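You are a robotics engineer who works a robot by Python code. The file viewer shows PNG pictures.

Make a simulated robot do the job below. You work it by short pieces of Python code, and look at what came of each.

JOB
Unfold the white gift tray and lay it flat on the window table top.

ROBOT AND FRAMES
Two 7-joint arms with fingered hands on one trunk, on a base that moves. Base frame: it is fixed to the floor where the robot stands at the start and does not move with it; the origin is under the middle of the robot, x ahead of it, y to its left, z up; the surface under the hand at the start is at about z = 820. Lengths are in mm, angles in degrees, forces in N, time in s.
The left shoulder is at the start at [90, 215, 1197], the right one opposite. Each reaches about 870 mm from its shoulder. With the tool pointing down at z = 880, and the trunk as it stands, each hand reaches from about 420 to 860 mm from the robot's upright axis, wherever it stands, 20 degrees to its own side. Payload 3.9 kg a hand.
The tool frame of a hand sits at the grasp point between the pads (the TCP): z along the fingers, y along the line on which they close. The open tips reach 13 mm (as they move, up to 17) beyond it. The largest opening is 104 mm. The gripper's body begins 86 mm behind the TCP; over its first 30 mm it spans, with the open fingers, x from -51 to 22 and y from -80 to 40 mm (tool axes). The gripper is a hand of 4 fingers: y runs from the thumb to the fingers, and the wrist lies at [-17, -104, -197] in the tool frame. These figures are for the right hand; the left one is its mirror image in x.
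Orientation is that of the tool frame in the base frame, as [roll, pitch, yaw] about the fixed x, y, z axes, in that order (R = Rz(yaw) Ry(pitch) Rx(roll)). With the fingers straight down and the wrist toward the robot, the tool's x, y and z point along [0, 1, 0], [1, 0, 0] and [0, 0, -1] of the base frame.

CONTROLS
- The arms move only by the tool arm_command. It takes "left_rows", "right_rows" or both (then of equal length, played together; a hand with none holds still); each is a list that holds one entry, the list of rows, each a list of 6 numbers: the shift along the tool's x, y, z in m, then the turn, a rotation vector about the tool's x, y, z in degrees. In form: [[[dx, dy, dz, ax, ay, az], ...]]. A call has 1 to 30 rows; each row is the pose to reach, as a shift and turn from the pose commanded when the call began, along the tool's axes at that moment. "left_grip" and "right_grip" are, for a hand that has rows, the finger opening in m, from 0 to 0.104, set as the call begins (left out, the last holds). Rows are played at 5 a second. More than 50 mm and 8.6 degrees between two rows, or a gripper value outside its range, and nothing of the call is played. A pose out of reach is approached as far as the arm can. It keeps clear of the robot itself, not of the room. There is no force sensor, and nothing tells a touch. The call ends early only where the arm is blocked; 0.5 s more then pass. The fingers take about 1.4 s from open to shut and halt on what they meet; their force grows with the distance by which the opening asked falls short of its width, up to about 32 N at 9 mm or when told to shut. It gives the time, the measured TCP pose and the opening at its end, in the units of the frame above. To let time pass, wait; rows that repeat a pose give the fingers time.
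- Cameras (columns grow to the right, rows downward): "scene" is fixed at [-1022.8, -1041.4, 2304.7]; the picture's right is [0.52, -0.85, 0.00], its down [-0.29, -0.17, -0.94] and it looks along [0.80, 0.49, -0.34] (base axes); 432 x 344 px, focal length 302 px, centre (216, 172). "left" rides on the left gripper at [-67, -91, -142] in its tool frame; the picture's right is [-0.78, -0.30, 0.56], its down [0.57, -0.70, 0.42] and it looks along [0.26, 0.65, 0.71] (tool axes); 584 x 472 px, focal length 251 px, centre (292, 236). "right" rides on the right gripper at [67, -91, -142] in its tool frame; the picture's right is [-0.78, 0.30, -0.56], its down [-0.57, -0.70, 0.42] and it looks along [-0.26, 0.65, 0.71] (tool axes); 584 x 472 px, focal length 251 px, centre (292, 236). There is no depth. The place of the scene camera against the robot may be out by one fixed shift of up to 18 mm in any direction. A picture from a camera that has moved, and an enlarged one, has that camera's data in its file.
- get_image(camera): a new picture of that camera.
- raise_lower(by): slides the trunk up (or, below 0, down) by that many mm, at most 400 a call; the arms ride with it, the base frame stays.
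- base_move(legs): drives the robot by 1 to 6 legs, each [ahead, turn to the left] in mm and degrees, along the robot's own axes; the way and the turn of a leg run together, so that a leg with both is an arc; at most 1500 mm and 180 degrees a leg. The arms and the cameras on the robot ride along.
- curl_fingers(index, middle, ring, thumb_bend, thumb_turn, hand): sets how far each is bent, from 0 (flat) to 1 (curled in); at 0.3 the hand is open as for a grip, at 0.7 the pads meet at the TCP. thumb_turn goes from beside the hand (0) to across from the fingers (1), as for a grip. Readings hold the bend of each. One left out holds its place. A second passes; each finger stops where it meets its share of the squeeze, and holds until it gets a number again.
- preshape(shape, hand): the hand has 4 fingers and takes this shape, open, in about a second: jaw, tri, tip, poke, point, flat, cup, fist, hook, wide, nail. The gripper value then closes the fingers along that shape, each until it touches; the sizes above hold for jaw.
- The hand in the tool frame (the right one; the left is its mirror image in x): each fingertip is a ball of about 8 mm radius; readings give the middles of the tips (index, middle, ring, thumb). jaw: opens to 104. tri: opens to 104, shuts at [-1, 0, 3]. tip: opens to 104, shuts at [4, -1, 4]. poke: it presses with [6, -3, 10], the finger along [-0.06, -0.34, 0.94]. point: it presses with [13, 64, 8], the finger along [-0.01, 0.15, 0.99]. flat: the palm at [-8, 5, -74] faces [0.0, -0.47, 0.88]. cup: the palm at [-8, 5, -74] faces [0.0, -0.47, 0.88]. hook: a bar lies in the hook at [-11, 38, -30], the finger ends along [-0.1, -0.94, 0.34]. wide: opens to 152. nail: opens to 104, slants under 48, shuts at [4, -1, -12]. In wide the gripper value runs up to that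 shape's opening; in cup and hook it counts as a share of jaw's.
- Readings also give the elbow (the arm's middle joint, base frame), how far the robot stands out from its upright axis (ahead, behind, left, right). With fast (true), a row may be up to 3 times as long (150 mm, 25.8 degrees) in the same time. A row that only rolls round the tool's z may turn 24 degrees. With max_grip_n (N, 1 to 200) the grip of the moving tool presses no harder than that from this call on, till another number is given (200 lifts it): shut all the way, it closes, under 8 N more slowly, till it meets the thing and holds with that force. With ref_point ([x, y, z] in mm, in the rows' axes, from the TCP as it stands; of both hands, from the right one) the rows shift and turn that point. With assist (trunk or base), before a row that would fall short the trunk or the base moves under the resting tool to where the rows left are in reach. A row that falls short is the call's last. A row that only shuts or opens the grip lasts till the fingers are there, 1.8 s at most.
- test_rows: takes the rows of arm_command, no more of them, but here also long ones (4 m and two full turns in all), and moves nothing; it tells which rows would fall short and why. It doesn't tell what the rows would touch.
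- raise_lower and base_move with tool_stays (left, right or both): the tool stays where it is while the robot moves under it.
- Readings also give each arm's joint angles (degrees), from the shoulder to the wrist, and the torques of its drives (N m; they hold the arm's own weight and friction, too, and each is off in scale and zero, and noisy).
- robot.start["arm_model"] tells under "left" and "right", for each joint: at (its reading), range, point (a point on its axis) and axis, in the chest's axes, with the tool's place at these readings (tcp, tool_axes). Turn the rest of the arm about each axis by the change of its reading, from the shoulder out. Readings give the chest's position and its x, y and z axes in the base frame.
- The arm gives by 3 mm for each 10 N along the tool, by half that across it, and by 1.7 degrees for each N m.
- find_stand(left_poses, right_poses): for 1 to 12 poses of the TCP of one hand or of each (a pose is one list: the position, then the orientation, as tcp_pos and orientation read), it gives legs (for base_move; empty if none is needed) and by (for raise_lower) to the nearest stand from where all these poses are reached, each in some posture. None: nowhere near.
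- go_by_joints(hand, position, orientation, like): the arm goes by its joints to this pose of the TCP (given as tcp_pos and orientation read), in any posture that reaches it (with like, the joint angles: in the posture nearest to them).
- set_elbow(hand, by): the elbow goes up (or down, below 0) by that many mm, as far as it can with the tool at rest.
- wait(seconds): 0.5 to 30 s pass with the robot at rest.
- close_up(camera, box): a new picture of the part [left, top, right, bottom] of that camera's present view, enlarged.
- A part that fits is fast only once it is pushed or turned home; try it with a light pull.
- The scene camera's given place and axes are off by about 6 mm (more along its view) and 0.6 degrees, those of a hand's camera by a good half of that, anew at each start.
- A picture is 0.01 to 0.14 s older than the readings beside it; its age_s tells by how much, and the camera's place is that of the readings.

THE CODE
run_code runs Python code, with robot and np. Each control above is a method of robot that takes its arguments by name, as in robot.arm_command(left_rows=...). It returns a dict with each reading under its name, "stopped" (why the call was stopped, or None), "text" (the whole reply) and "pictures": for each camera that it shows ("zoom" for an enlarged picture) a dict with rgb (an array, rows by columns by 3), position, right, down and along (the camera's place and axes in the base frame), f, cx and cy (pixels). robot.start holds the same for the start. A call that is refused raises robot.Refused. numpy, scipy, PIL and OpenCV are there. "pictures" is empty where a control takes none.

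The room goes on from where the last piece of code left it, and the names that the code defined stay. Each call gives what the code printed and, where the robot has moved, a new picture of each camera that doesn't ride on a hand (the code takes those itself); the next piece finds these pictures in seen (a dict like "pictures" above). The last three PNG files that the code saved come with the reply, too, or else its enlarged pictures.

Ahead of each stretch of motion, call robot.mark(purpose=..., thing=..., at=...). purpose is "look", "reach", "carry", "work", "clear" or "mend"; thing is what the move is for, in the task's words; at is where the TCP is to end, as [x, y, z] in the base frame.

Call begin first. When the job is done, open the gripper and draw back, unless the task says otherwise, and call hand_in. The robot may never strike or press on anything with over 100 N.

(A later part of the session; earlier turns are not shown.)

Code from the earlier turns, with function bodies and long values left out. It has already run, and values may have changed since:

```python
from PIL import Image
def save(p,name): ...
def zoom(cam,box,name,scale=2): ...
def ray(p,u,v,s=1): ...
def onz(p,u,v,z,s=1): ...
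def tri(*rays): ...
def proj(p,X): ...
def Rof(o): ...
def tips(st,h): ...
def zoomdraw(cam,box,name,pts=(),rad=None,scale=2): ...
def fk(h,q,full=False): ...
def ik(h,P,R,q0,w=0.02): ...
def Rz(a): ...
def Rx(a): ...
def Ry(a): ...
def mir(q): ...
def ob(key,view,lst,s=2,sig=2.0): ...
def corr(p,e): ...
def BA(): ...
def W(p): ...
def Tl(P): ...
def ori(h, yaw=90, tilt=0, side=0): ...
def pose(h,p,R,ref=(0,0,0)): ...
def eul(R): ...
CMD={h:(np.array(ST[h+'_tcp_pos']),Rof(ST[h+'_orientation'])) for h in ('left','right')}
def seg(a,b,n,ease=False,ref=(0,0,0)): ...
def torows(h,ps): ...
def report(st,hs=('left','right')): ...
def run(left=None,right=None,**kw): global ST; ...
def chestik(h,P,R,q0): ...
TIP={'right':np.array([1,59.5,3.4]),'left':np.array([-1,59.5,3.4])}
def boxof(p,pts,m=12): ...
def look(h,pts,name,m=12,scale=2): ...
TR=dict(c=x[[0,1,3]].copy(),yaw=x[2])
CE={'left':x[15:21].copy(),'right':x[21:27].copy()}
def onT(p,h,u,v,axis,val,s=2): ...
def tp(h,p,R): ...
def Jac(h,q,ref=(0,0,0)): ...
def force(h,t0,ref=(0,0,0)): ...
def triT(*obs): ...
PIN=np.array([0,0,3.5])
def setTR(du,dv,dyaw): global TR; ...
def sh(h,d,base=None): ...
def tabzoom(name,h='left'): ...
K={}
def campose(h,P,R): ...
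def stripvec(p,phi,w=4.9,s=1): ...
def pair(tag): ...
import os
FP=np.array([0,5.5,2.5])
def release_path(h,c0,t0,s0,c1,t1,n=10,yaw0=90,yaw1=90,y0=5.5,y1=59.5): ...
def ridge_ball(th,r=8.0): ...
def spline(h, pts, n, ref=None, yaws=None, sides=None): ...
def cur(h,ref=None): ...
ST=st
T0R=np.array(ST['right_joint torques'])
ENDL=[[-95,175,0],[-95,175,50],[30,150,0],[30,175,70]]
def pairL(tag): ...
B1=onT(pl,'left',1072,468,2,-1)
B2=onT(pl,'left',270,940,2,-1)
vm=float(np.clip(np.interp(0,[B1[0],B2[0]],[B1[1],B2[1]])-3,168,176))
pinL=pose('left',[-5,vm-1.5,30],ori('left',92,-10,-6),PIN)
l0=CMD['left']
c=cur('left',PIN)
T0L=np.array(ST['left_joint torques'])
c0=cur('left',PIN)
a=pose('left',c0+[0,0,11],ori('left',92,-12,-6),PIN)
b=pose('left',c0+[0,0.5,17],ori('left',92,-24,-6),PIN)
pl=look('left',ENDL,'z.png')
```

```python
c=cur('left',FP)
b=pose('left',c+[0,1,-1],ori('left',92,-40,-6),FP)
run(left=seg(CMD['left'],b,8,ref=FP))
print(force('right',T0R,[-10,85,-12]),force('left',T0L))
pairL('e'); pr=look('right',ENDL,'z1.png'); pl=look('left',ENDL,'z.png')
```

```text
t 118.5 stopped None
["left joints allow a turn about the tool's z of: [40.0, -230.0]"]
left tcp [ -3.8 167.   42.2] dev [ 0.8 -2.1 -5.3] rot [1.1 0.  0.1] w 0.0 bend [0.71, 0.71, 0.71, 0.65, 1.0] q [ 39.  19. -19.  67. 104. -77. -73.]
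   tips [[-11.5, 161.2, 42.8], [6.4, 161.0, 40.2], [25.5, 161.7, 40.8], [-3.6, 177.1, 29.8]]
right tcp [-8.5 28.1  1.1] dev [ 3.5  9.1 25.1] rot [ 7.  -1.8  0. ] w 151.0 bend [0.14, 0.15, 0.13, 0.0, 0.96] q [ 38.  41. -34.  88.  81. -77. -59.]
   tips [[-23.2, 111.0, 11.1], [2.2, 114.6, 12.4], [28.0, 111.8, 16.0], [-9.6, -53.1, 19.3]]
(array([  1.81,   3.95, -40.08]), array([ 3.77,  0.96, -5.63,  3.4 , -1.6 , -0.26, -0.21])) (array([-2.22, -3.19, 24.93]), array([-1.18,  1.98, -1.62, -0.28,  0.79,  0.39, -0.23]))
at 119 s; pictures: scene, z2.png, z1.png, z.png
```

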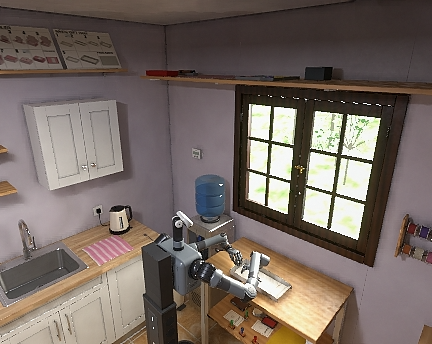

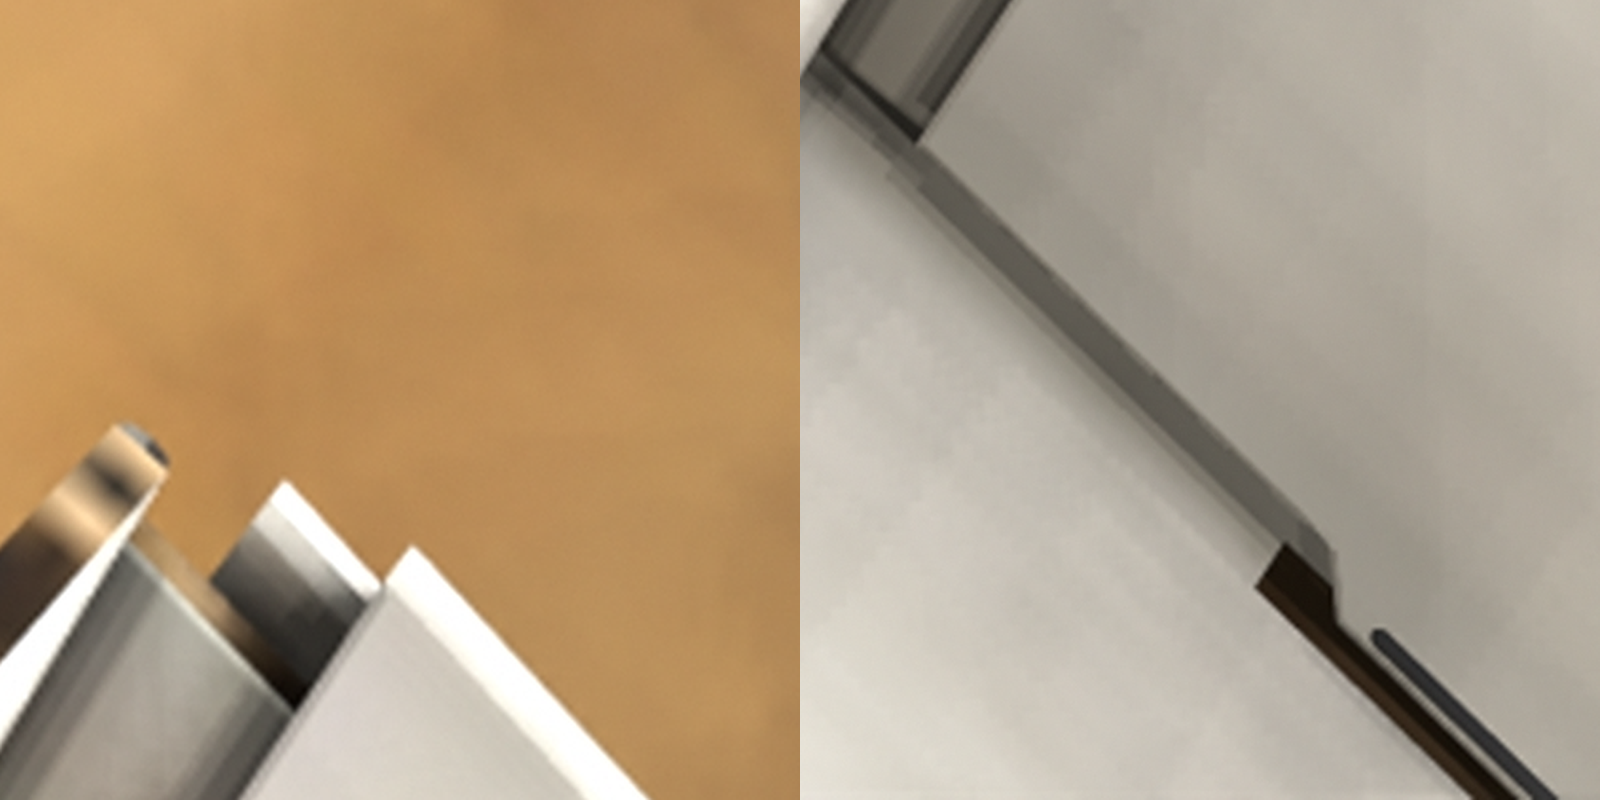

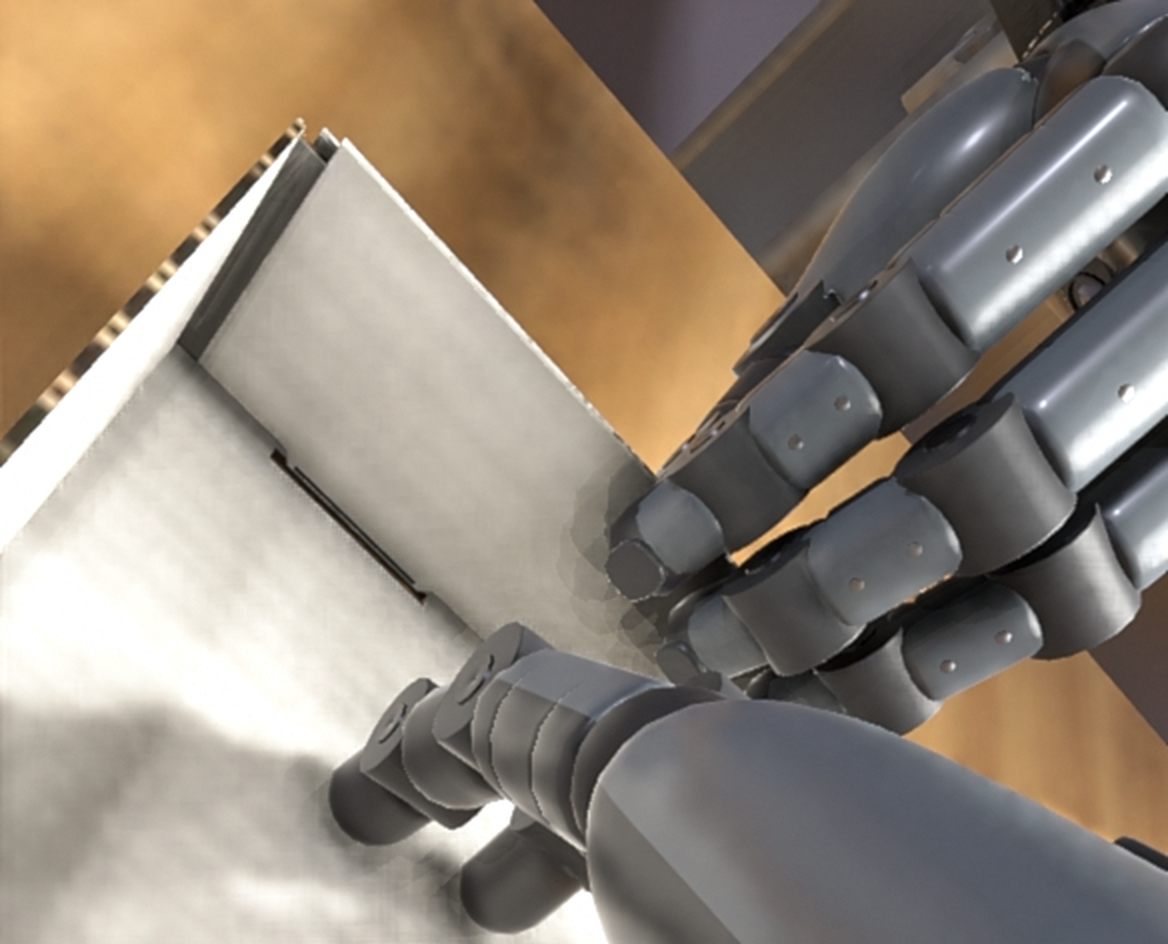

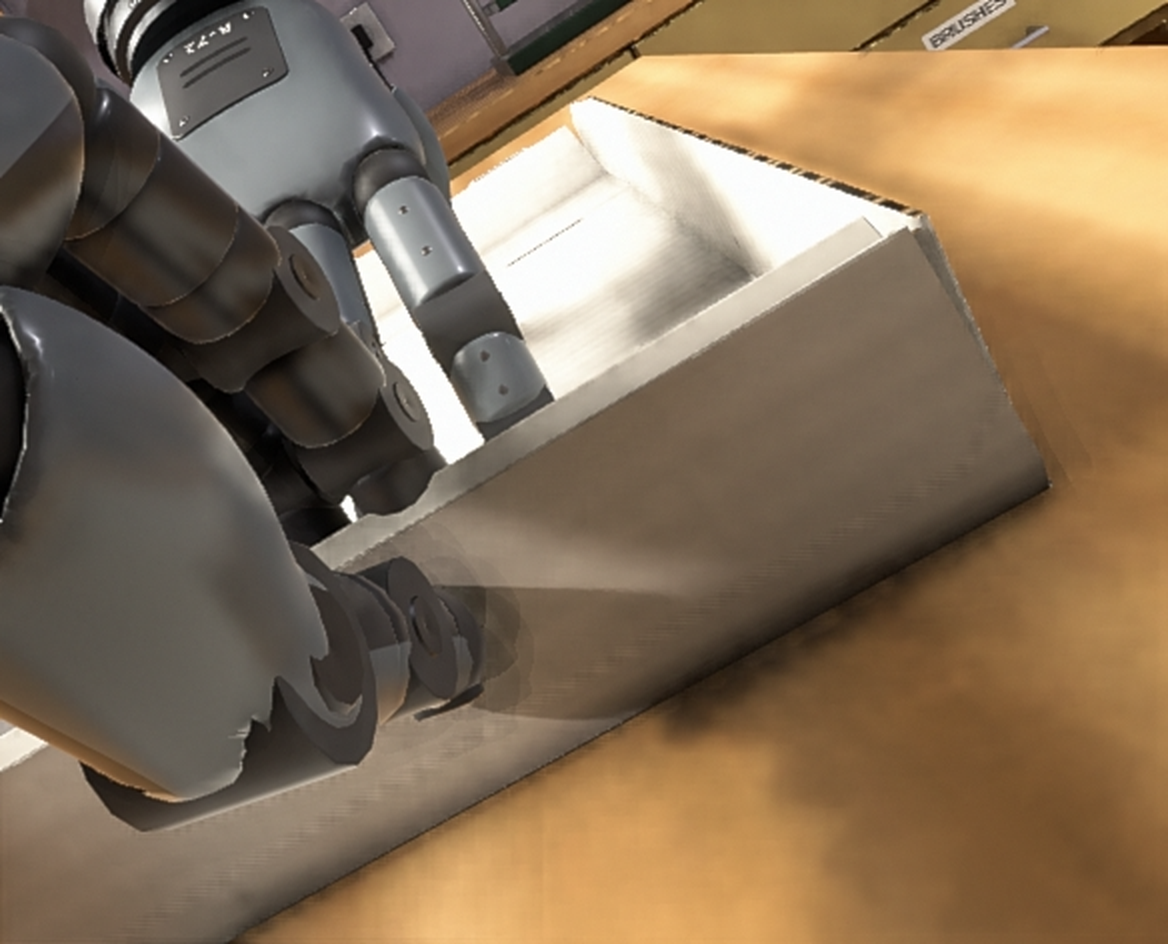

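```python
c=cur('left',FP)
robot.mark(purpose='work',thing='inner wall at the left end of the white gift tray',at=tp('left',[0,151,50],ori('left',90,5))[0].round().tolist())
run(left=release_path('left',c,-40,-6,[0,151,50],5,yaw0=92),left_grip=0.104)
T0L=np.array(ST['left_joint torques'])
pr=look('right',ENDL,'z1.png'); pl=look('left',ENDL,'z.png')
```

```text
t 120.8 stopped None
["left joints allow a turn about the tool's z of: [70.0, -140.0]"]
left tcp [ -1.4 210.4  56.6] dev [-1.4  0.4 -1.6] rot [ 0.  -0.5  0. ] w 95.7 bend [0.3, 0.3, 0.3, 0.37, 0.98] q [ 49.  29. -39.  87.  74. -80. -40.]
   tips [[-13.2, 151.1, 47.8], [10.2, 151.0, 47.9], [34.4, 151.1, 51.3], [-0.9, 270.6, 60.7]]
right tcp [-9.  28.8 -0.2] dev [ 3.   9.8 23.8] rot [ 6.9 -1.8 -0.5] w 151.0 bend [0.14, 0.15, 0.13, 0.0, 0.96] q [ 38.  41. -34.  88.  81. -77. -59.]
   tips [[-23.0, 111.8, 9.6], [2.5, 115.3, 10.9], [28.2, 112.2, 14.5], [-10.8, -52.3, 18.1]]
at 122 s; pictures: scene, z1.png, z.png
```

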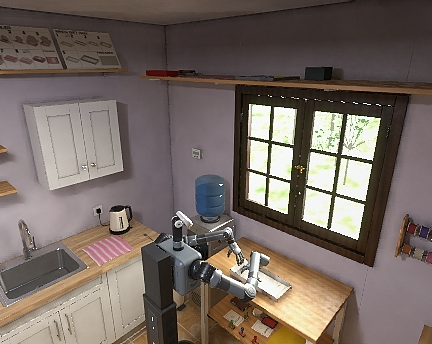

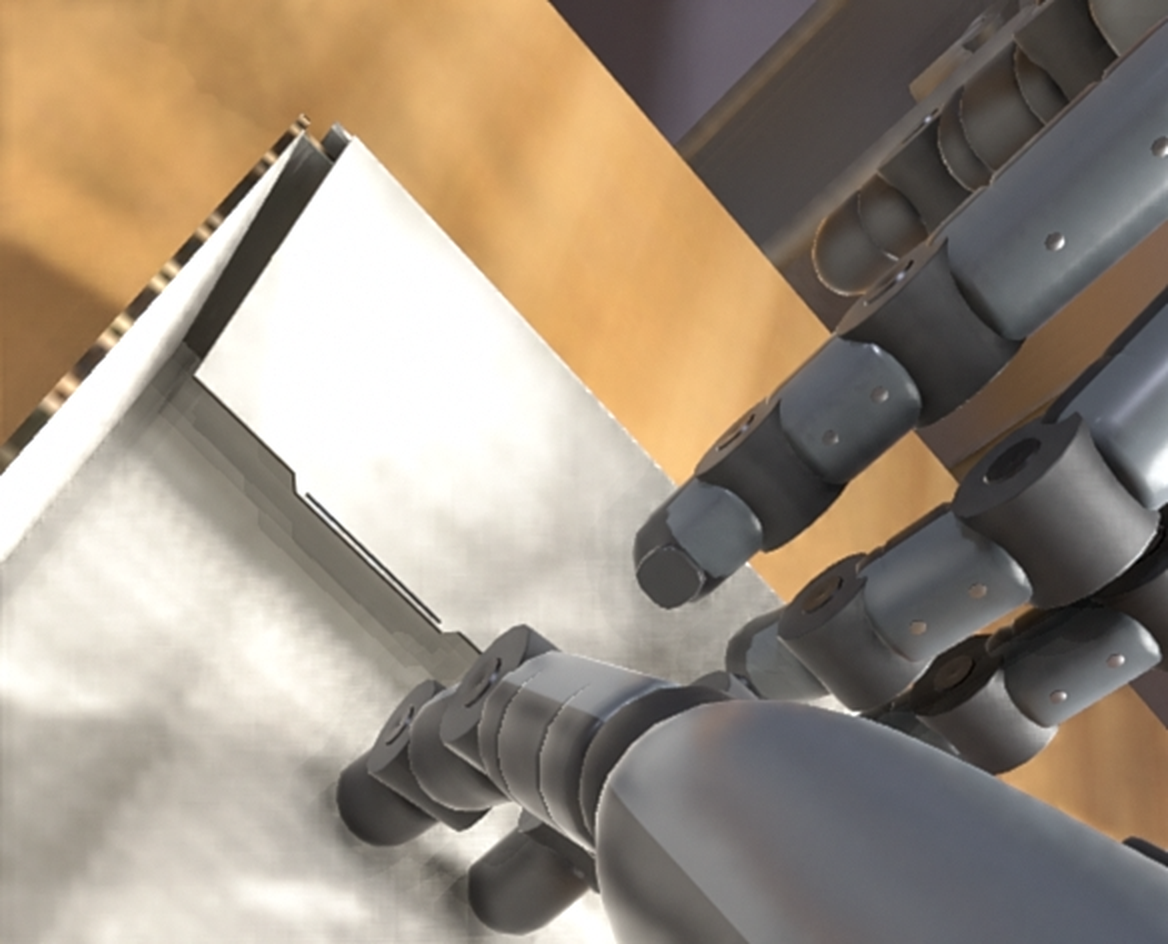

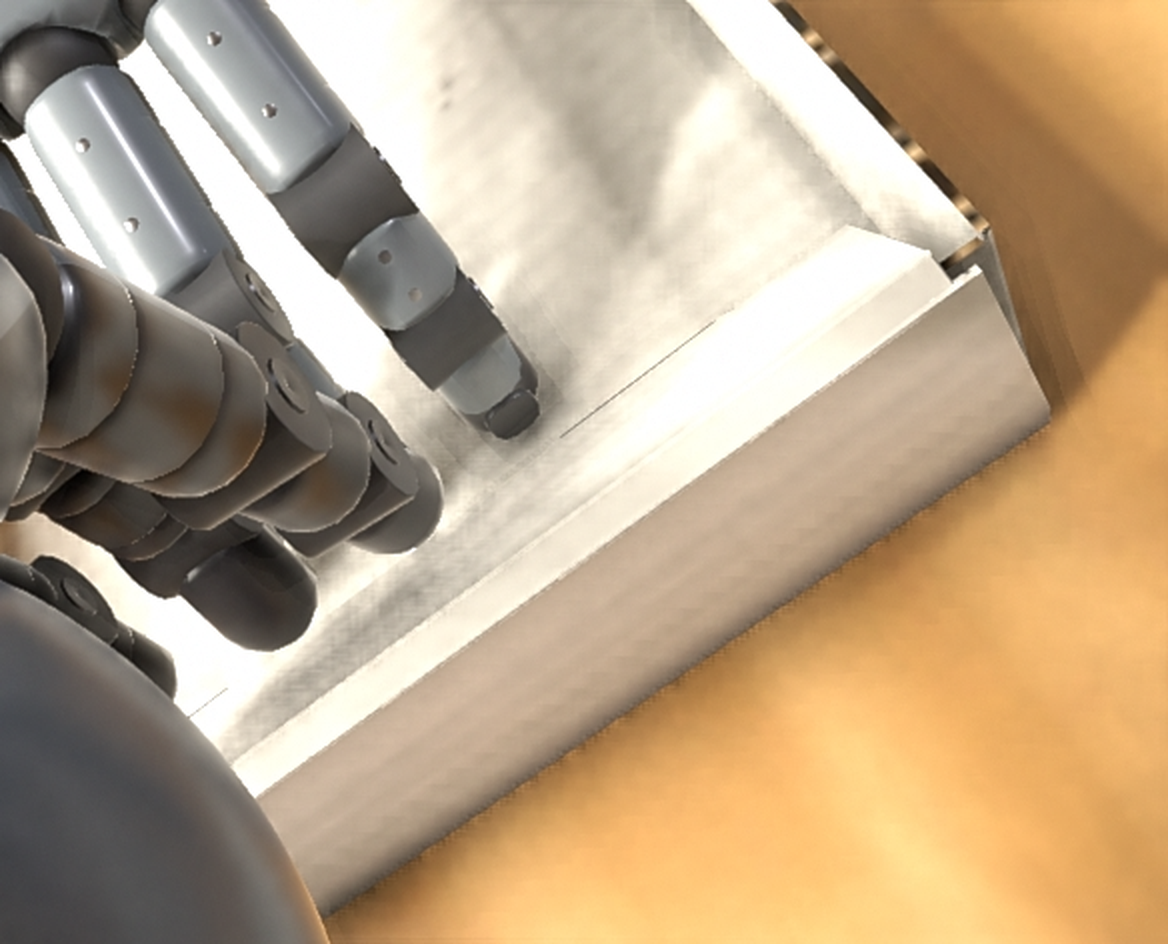

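```python
F_,_=triT((pr,'right',194,375),(pl,'left',846,225)); R_,_=triT((pr,'right',355,137),(pl,'left',927,251)); O_,_=triT((pr,'right',335,123),(pl,'left',979,267))
B1=onT(pl,'left',1049,420,2,-1);B2=onT(pl,'left',328,915,2,-1)
print(F_,R_,O_,B1,B2)
```

```text
[-82.77 139.42  19.57] [-85.69 170.54  45.57] [-89.13 174.83  42.87] [-87.55 172.28  -1.  ] [ 44.7  172.46  -1.  ]
at 122 s; pictures: none, as the robot has not moved
```

```python
R5L=ori('left',90,5)
ths=[4,10,17,24,32,41,50,59,68,76]
ps=[tp('left',[2,171.3+ridge_ball(t)[0],ridge_ball(t)[1]+0.5],R5L) for t in ths]
robot.mark(purpose='work',thing='left end wall of the white gift tray',at=ps[-1][0].round().tolist())
run(left=ps,right=seg(CMD['right'],pose('right',[-11,24,-11],ori('right',90,7,-1)),6))
print(force('right',T0R,[-10,85,-12]),force('left',T0L,TIP['left']))
EL2=[[-100,150,0],[-100,235,0],[-100,170,60],[60,150,0],[60,235,60]]
pr=look('right',EL2,'z1.png');pl=look('left',EL2,'z.png')
```

```text
t 124.8 stopped None
["left joints allow a turn about the tool's z of: [90.0, -160.0]", "right joints allow a turn about the tool's z of: [190.0, -130.0]"]
left tcp [  4.6 272.5  33.9] dev [1.6 0.3 0. ] rot [-0.1 -0.   0. ] w 95.3 bend [0.31, 0.32, 0.3, 0.37, 0.98] q [ 45.  36. -37.  87.  78. -80. -46.]
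   tips [[-7.2, 213.2, 25.3], [15.5, 214.8, 25.5], [40.4, 213.2, 28.4], [5.2, 332.7, 37.9]]
right tcp [-10.8  31.2   1.8] dev [ 0.2  7.2 12.8] rot [ 3.9 -1.1 -0.4] w 150.2 bend [0.14, 0.17, 0.13, 0.0, 0.96] q [ 38.  41. -34.  88.  82. -78. -58.]
   tips [[-25.6, 114.1, 10.8], [0.6, 113.9, 9.9], [26.8, 114.8, 15.4], [-11.9, -49.9, 20.2]]
(array([ -2.16,   0.21, -20.65]), array([ 3.11,  0.15, -3.71,  1.81, -1.01, -0.3 , -0.07])) (array([-1.09, -1.17, -0.32]), array([-0.32,  0.54, -0.2 ,  0.3 ,  0.02,  0.09,  0.09]))
at 126 s; pictures: scene, z1.png, z.png
```

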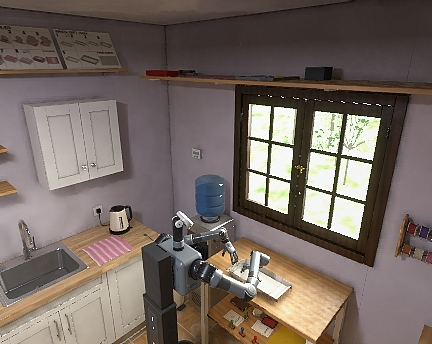

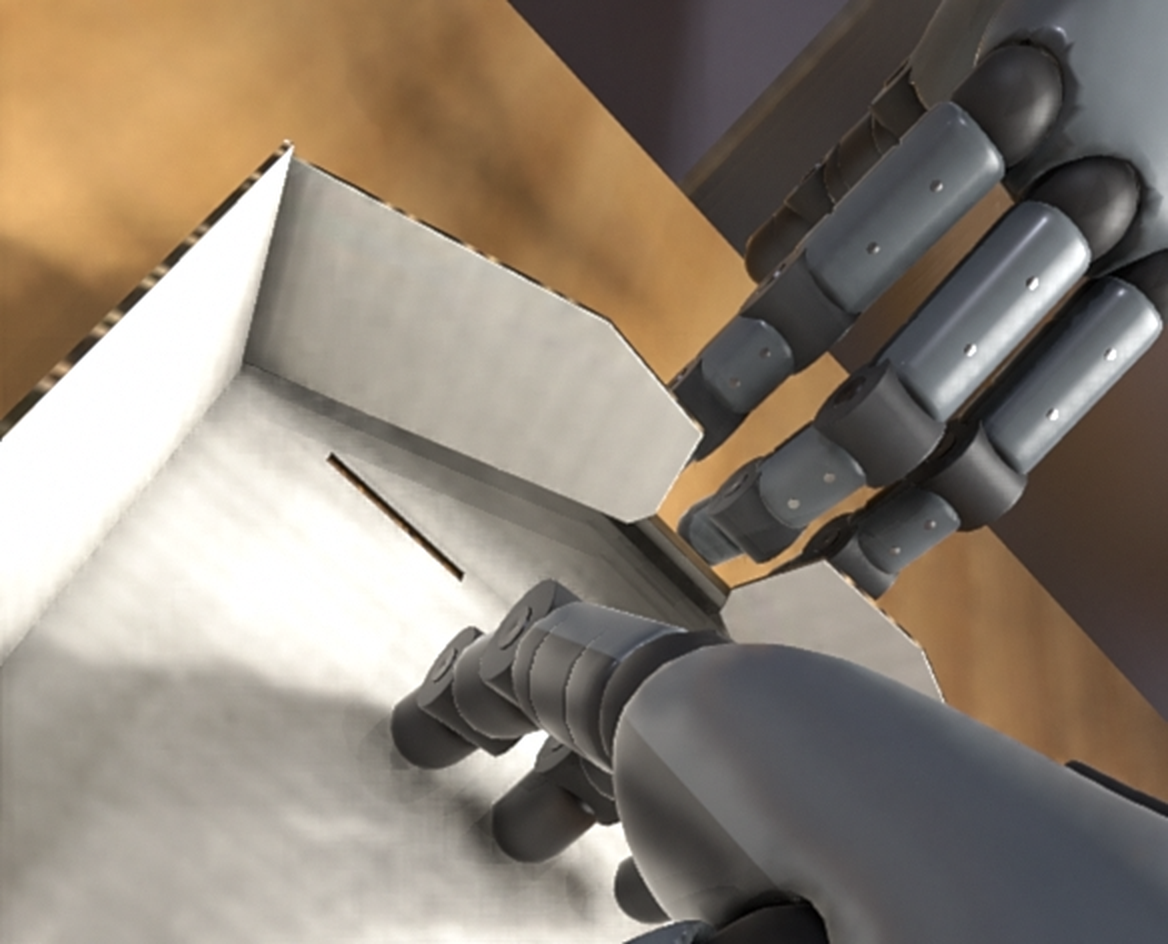

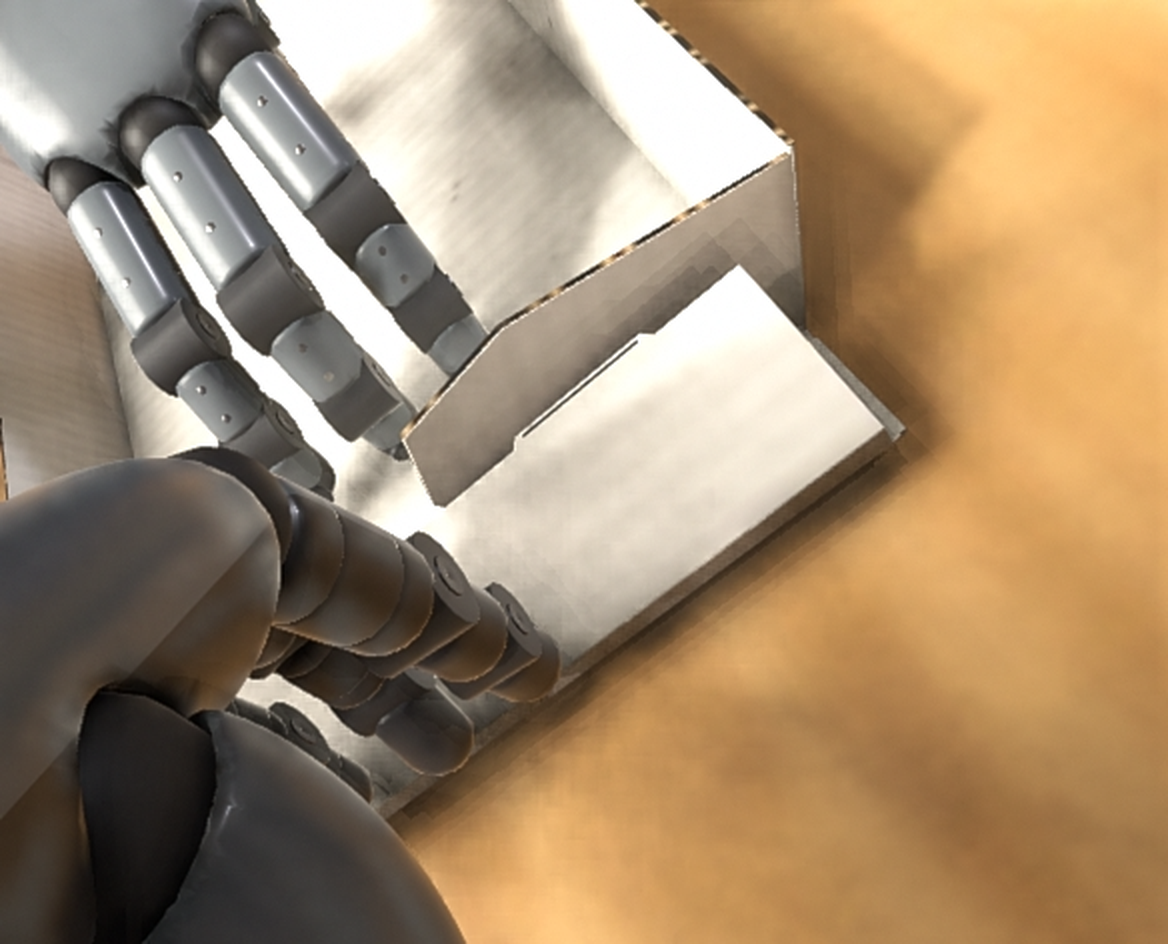

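```python
print('free',onT(pl,'left',738,265,0,-82.5),'ridge',onT(pl,'left',893,440,0,-85.5),'OT',onT(pl,'left',906,430,0,-88.8))
print('side top end',triT((pr,'right',287,141),(pl,'left',794,141)))
print('ear top',triT((pr,'right',610,321),(pl,'left',499,327)),'tip top',triT((pr,'right',702,431),(pl,'left',402,438)),'tip bot',triT((pr,'right',655,515),(pl,'left',432,503)))
print('far ear tip',onT(pr,'right',829,562,1,180),onT(pr,'right',731,590,1,180))
print('slot',onT(pr,'right',331,455,2,1.6),onT(pr,'right',463,577,2,1.6))
```

```text
free [-82.5  171.25  26.92] ridge [-85.5  210.71   4.9 ] OT [-88.8  208.17   1.75]
side top end (array([-102.81,  168.54,   38.67]), [0.9, 0.9])
ear top (array([-42.39, 174.64,  54.17]), [1.0, 1.0]) tip top (array([-15.64, 177.29,  51.57]), [1.0, 1.0]) tip bot (array([ -9.14, 176.44,  34.37]), [0.8, 0.8])
far ear tip [ 21.32 180.    50.24] [ 14.07 180.    32.29]
slot [-65.32 165.65   1.6 ] [-29.35 165.13   1.6 ]
at 126 s; pictures: none, as the robot has not moved
```

```python
def lineU(*obs):
    A=[];b=[]
    for p,h,u,v in obs:
        o,d=ray(corr(p,CE[h]),u,v,2); o=Tl(o)[1:]; d=(d@Rz(TR['yaw']))[1:]; n=np.array([-d[1],d[0]])/np.linalg.norm(d); A.append(n); b.append(n@o)
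    return np.linalg.lstsq(np.array(A),np.array(b),rcond=None)[0]
print(lineU((pl,'left',738,265),(pr,'right',690,553)),lineU((pl,'left',480,477),(pr,'right',690,553)))
```

```text
[177.99  32.74] [177.56  32.95]
at 126 s; pictures: none, as the robot has not moved
```

```python
c=cur('left')
ps=spline('left',[[*c,5],[2,210,52,9],[2,188,72,15],[2,163,62,20],[2,158,36,22]],9)
robot.mark(purpose='reach',thing='inner wall at the left end of the white gift tray',at=ps[-1][0].round().tolist())
run(left=ps)
c=cur('left')
ps=spline('left',[[*c,22],[2,172,29,22],[2,198,30,22],[2,221,29,18],[2,237,20,12],[2,245,8,8]],12)
robot.mark(purpose='work',thing='left end wall of the white gift tray',at=ps[-1][0].round().tolist())
run(left=ps)
print(force('left',T0L,TIP['left']))
EL3=[[-110,150,0],[-110,265,0],[-110,170,60],[110,150,0],[110,265,60]]
pr=look('right',EL3,'z1.png');pl=look('left',EL3,'z.png')
```

```text
t 128.4 stopped None
["left joints allow a turn about the tool's z of: [50.0, -140.0]"]
left tcp [  3.9 210.4  63.9] dev [ 0.9 -1.5  2.4] rot [-0.4 -0.6 -0.4] w 95.3 bend [0.31, 0.31, 0.3, 0.37, 0.98] q [ 58.  26. -48.  82.  69. -88. -33.]
   tips [[-8.0, 156.2, 38.5], [14.7, 157.5, 39.4], [39.4, 153.8, 42.2], [4.7, 266.9, 85.0]]
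right tcp [-9.8 28.7  3. ] dev [ 1.2  4.7 14. ] rot [ 3.6 -1.1 -0.6] w 150.7 bend [0.14, 0.15, 0.13, 0.0, 0.96] q [ 38.  41. -34.  88.  81. -78. -58.]
   tips [[-24.4, 111.6, 11.6], [1.6, 113.4, 11.2], [28.0, 112.1, 16.2], [-11.2, -52.3, 21.8]]
t 131.5 stopped None
["left joints allow a turn about the tool's z of: [130.0, -170.0]"]
left tcp [  4.8 303.   22. ] dev [ 1.8 -0.5  2.3] rot [-0.9 -0.5  0.1] w 98.0 bend [0.32, 0.28, 0.3, 0.37, 0.98] q [ 43.  38. -37.  87.  78. -80. -48.]
   tips [[-6.9, 243.9, 13.1], [16.4, 240.2, 10.4], [40.5, 243.0, 15.0], [5.2, 362.9, 28.3]]
right tcp [-10.1  29.8   1.8] dev [ 0.9  5.8 12.8] rot [ 3.5 -1.  -0.5] w 150.8 bend [0.14, 0.15, 0.13, 0.0, 0.96] q [ 38.  41. -34.  88.  81. -78. -58.]
   tips [[-23.9, 113.1, 10.8], [1.5, 115.1, 10.6], [27.6, 113.4, 14.8], [-11.4, -51.1, 20.7]]
(array([-0.32,  2.23, -8.25]), array([-1.22,  1.14,  0.35,  0.45,  0.15,  0.24,  0.04]))
at 131 s; pictures: scene, z1.png, z.png
```

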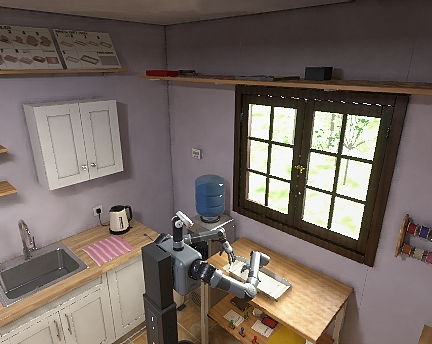

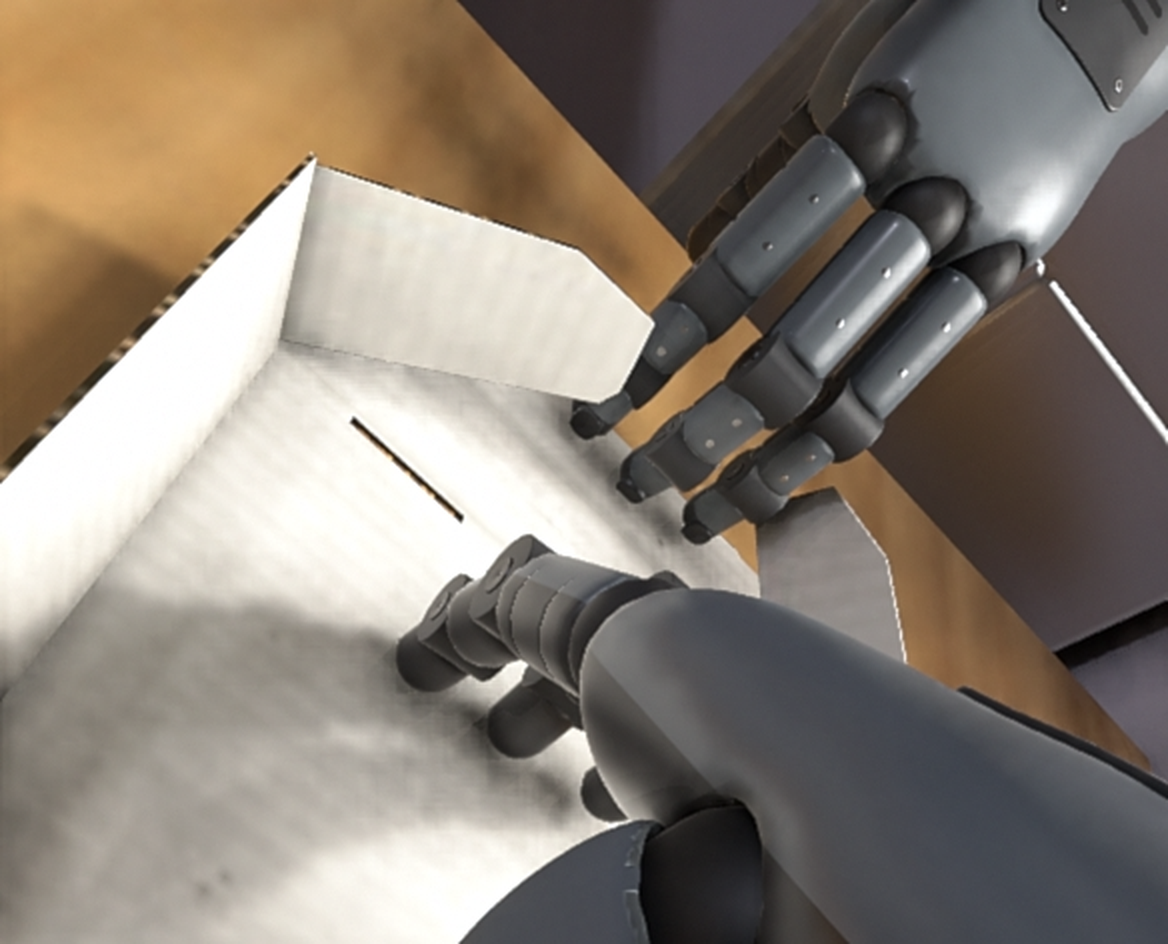

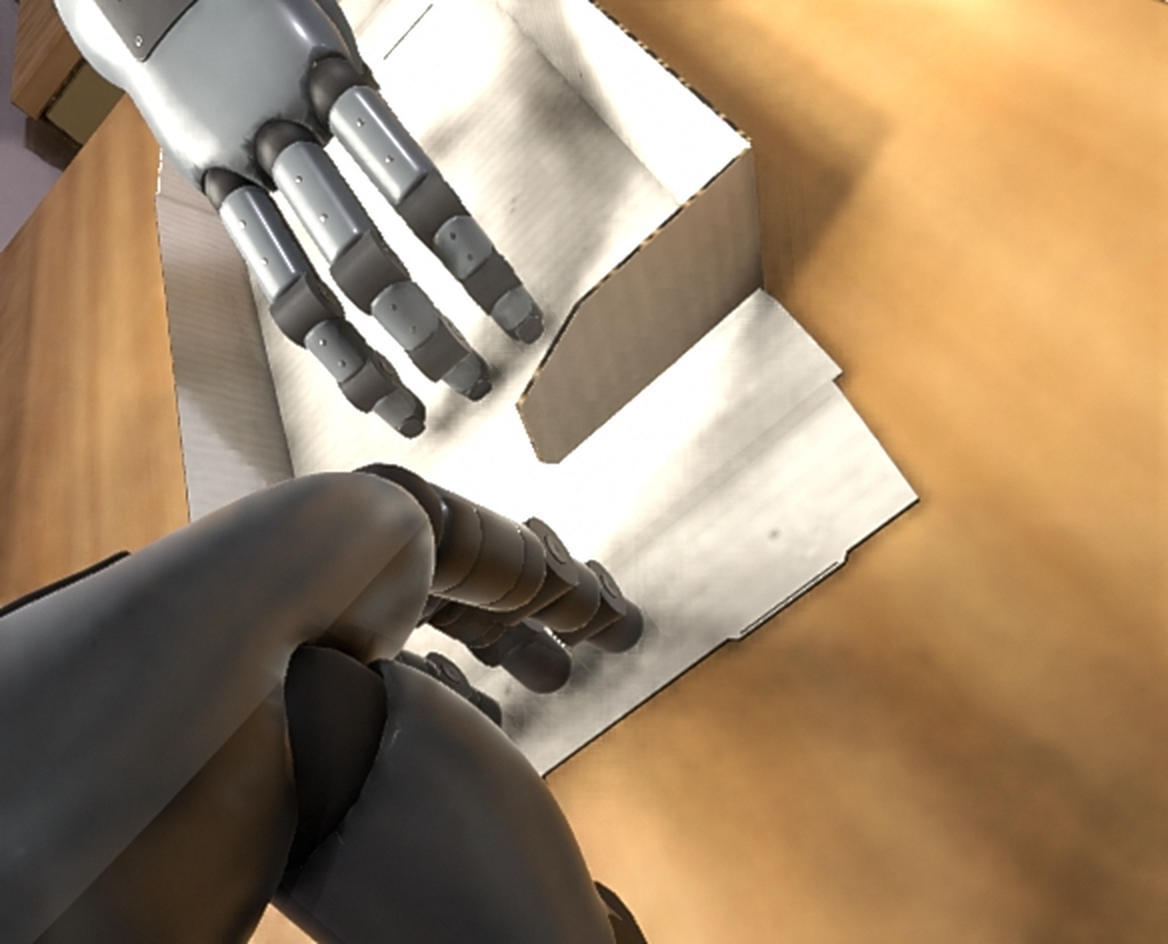

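```python
print('near ear tip',triT((pr,'right',654,323),(pl,'left',517,405)),'top',triT((pr,'right',578,249),(pl,'left',578,298)),'root',triT((pr,'right',311,153),(pl,'left',751,145)))
print('flap corner',onT(pl,'left',917,497,2,1.6),onT(pl,'left',842,375,2,1.6),onT(pl,'left',762,289,2,1.6))
ps_=zoom('scene',[250,262,300,302],'z.png')
pz=look('left',[[-120,-160,0],[-120,-270,40],[120,-160,0],[120,-270,40]],'z1.png')
```

```text
near ear tip (array([-23.82, 206.37,  52.57]), [0.1, 0.1]) top (array([-49.73, 195.79,  55.37]), [0.1, 0.1]) root (array([-103.73,  173.46,   39.17]), [0.4, 0.4])
flap corner [-83.7  260.81   1.6 ] [-89.24 217.19   1.6 ] [-88.75 172.31   1.6 ]
at 131 s; pictures: z.png, z1.png
```

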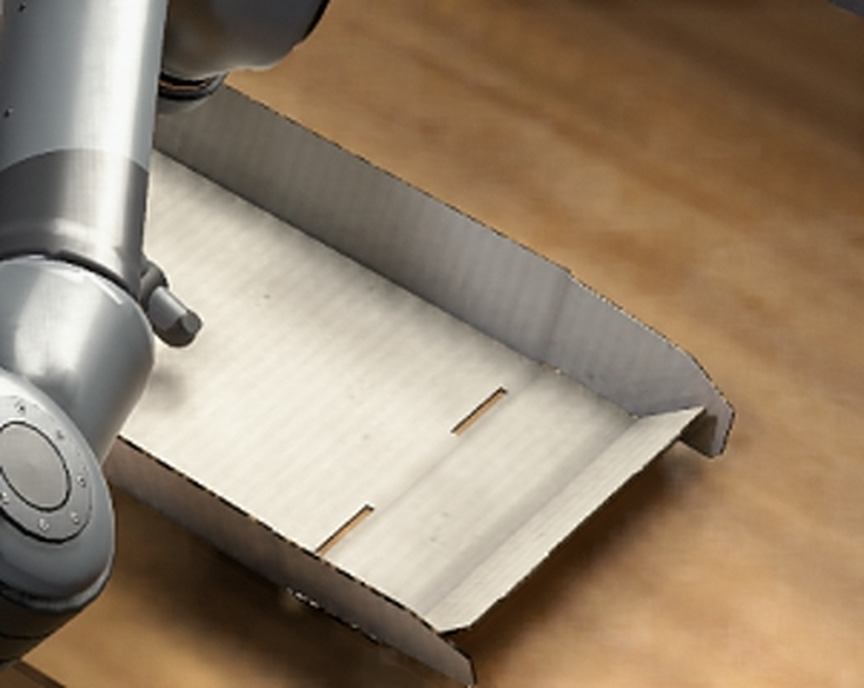

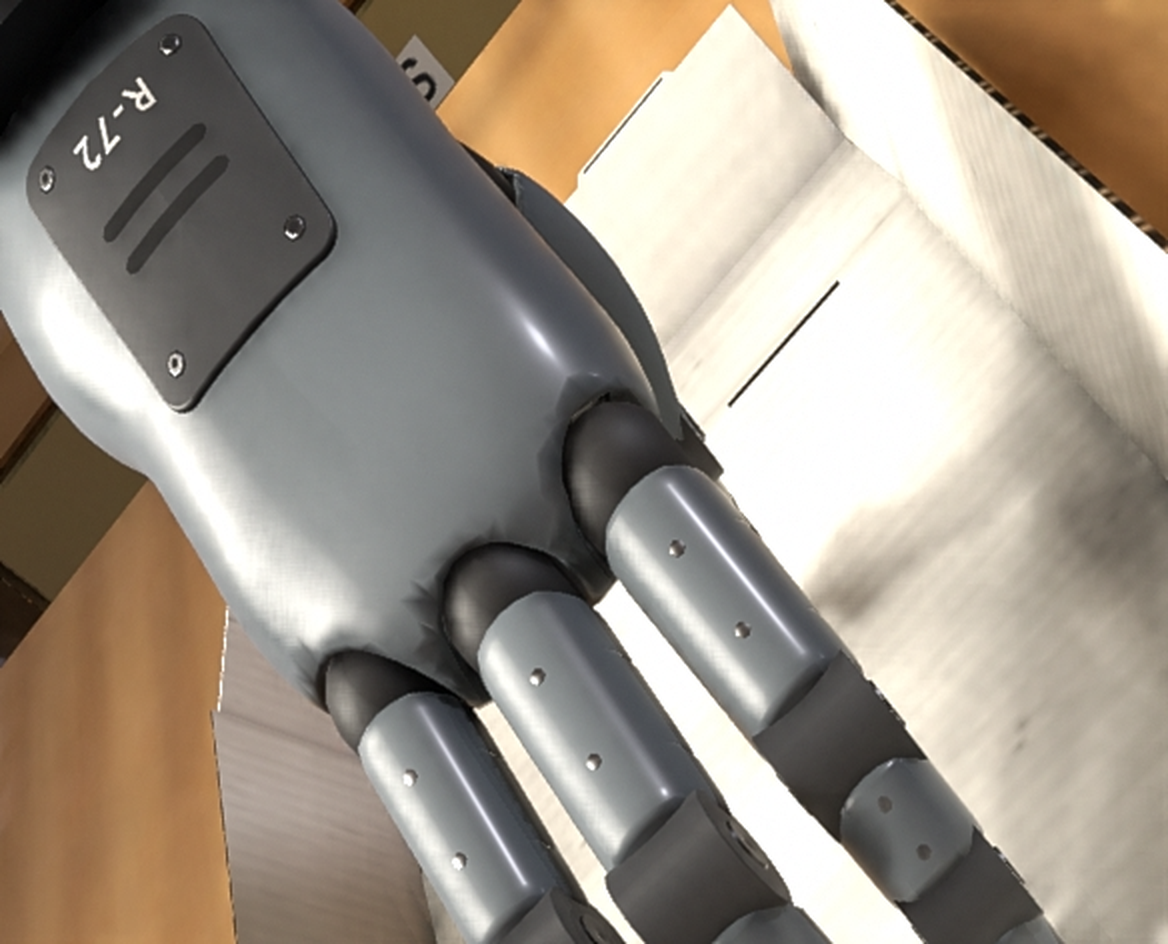

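```python
print(TIP, PIN, FP)
print(cur('left',TIP['left']))
zoom('scene',[205,240,305,310],'s0.png')
```

```text
{'right': array([ 1. , 59.5,  3.4]), 'left': array([-1. , 59.5,  3.4])} [0.  0.  3.5] [0.  5.5 2.5]
[  2. 245.   8.]
at 131 s; pictures: s0.png
```

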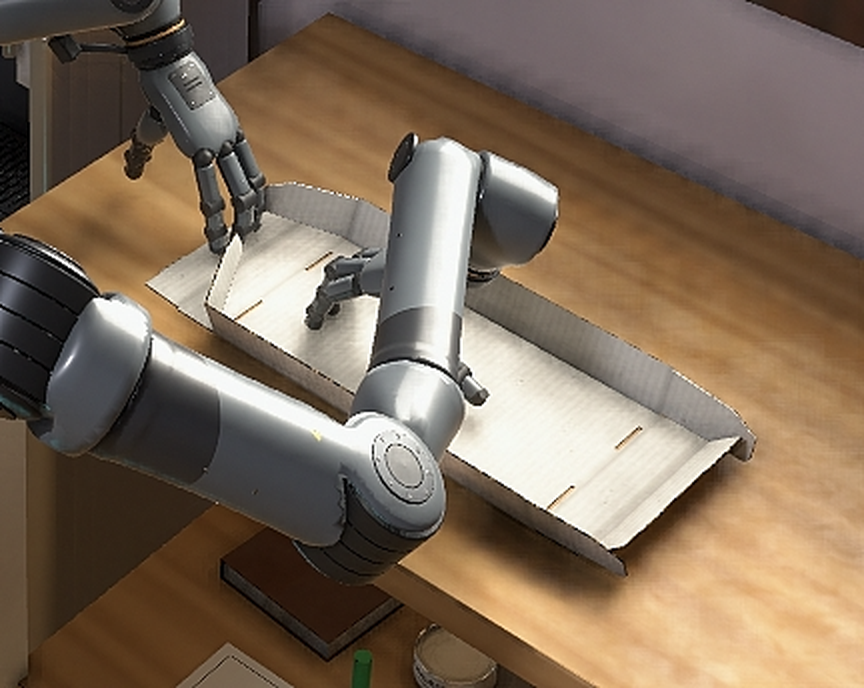

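```python
pl=look('left',[(-115,165,45),(115,165,45),(-115,265,0),(115,265,0),(0,120,0)],'l0.png',m=15)
p=robot.get_image(camera='right')['pictures']['right']; Image.fromarray(p['rgb']).resize((1168,944),Image.LANCZOS).save('r0.png'); pr=p
report(ST)
```

```text
left tcp [  4.8 303.   22. ] dev [ 1.8 -0.5  2.3] rot [-0.9 -0.5  0.1] w 98.0 bend [0.32, 0.28, 0.3, 0.37, 0.98] q [ 43.  38. -37.  87.  78. -80. -48.]
   tips [[-6.9, 243.9, 13.1], [16.4, 240.2, 10.4], [40.5, 243.0, 15.0], [5.2, 362.9, 28.3]]
right tcp [-10.1  29.8   1.8] dev [ 0.9  5.8 12.8] rot [ 3.5 -1.  -0.5] w 150.8 bend [0.14, 0.15, 0.13, 0.0, 0.96] q [ 38.  41. -34.  88.  81. -78. -58.]
   tips [[-23.9, 113.1, 10.8], [1.5, 115.1, 10.6], [27.6, 113.4, 14.8], [-11.4, -51.1, 20.7]]
at 131 s; pictures: l0.png, r0.png
```

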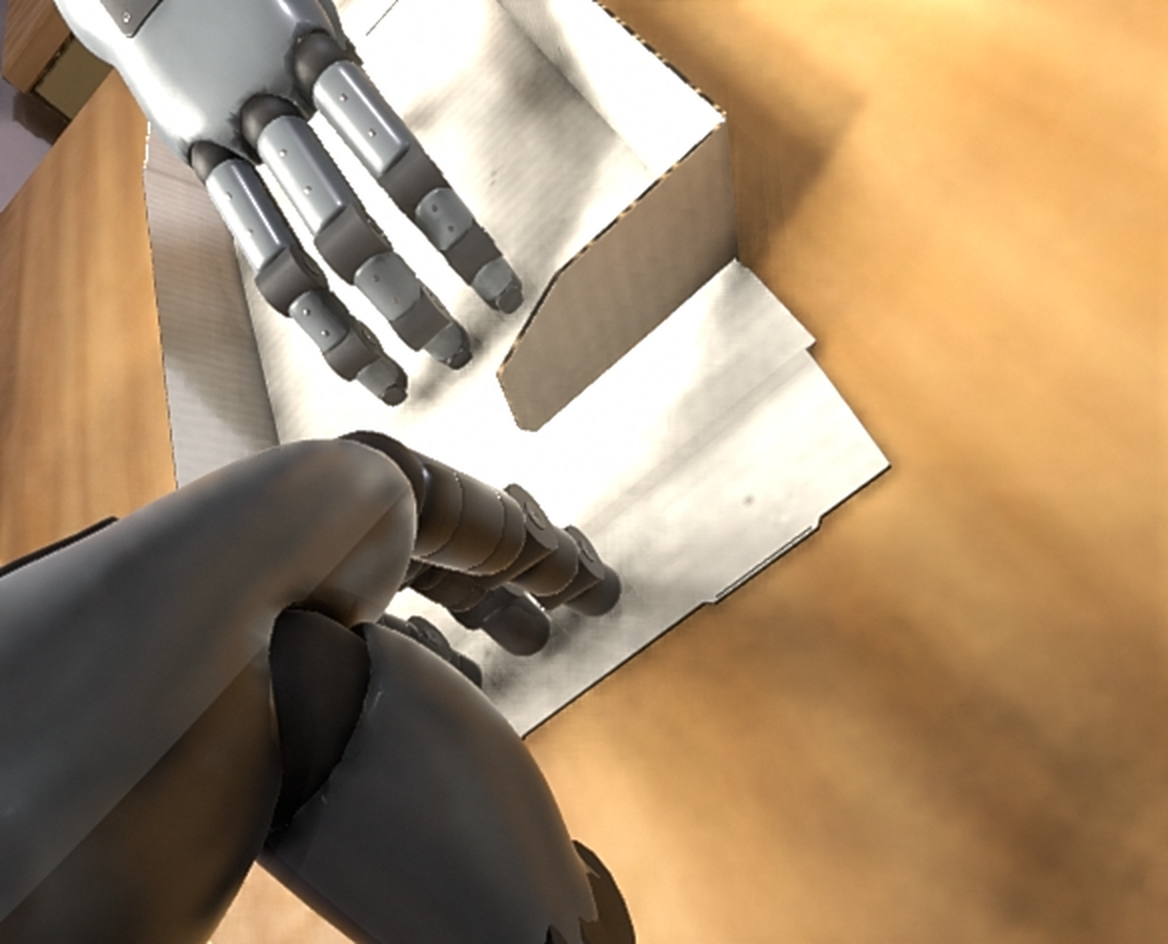

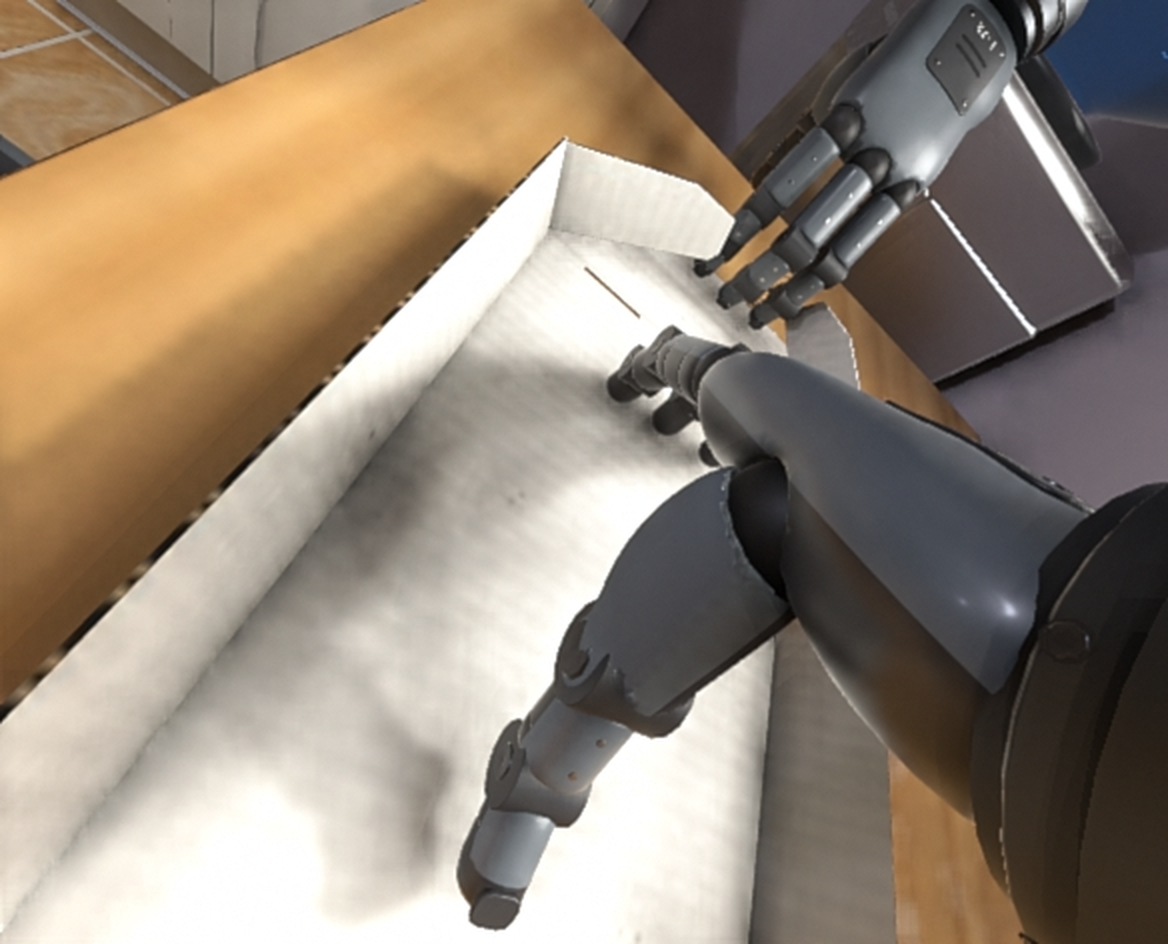

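```python
pr=zoom('right',[340,100,460,210],'r0.png')
ps=zoom('scene',[222,252,256,280],'s0.png')
print(CE)
```

```text
{'left': array([-0.77, -0.7 ,  0.18, -0.16, -0.17, -0.02]), 'right': array([ 2.09, -1.08,  4.09, -0.17,  0.13,  0.46])}
at 131 s; pictures: r0.png, s0.png
```

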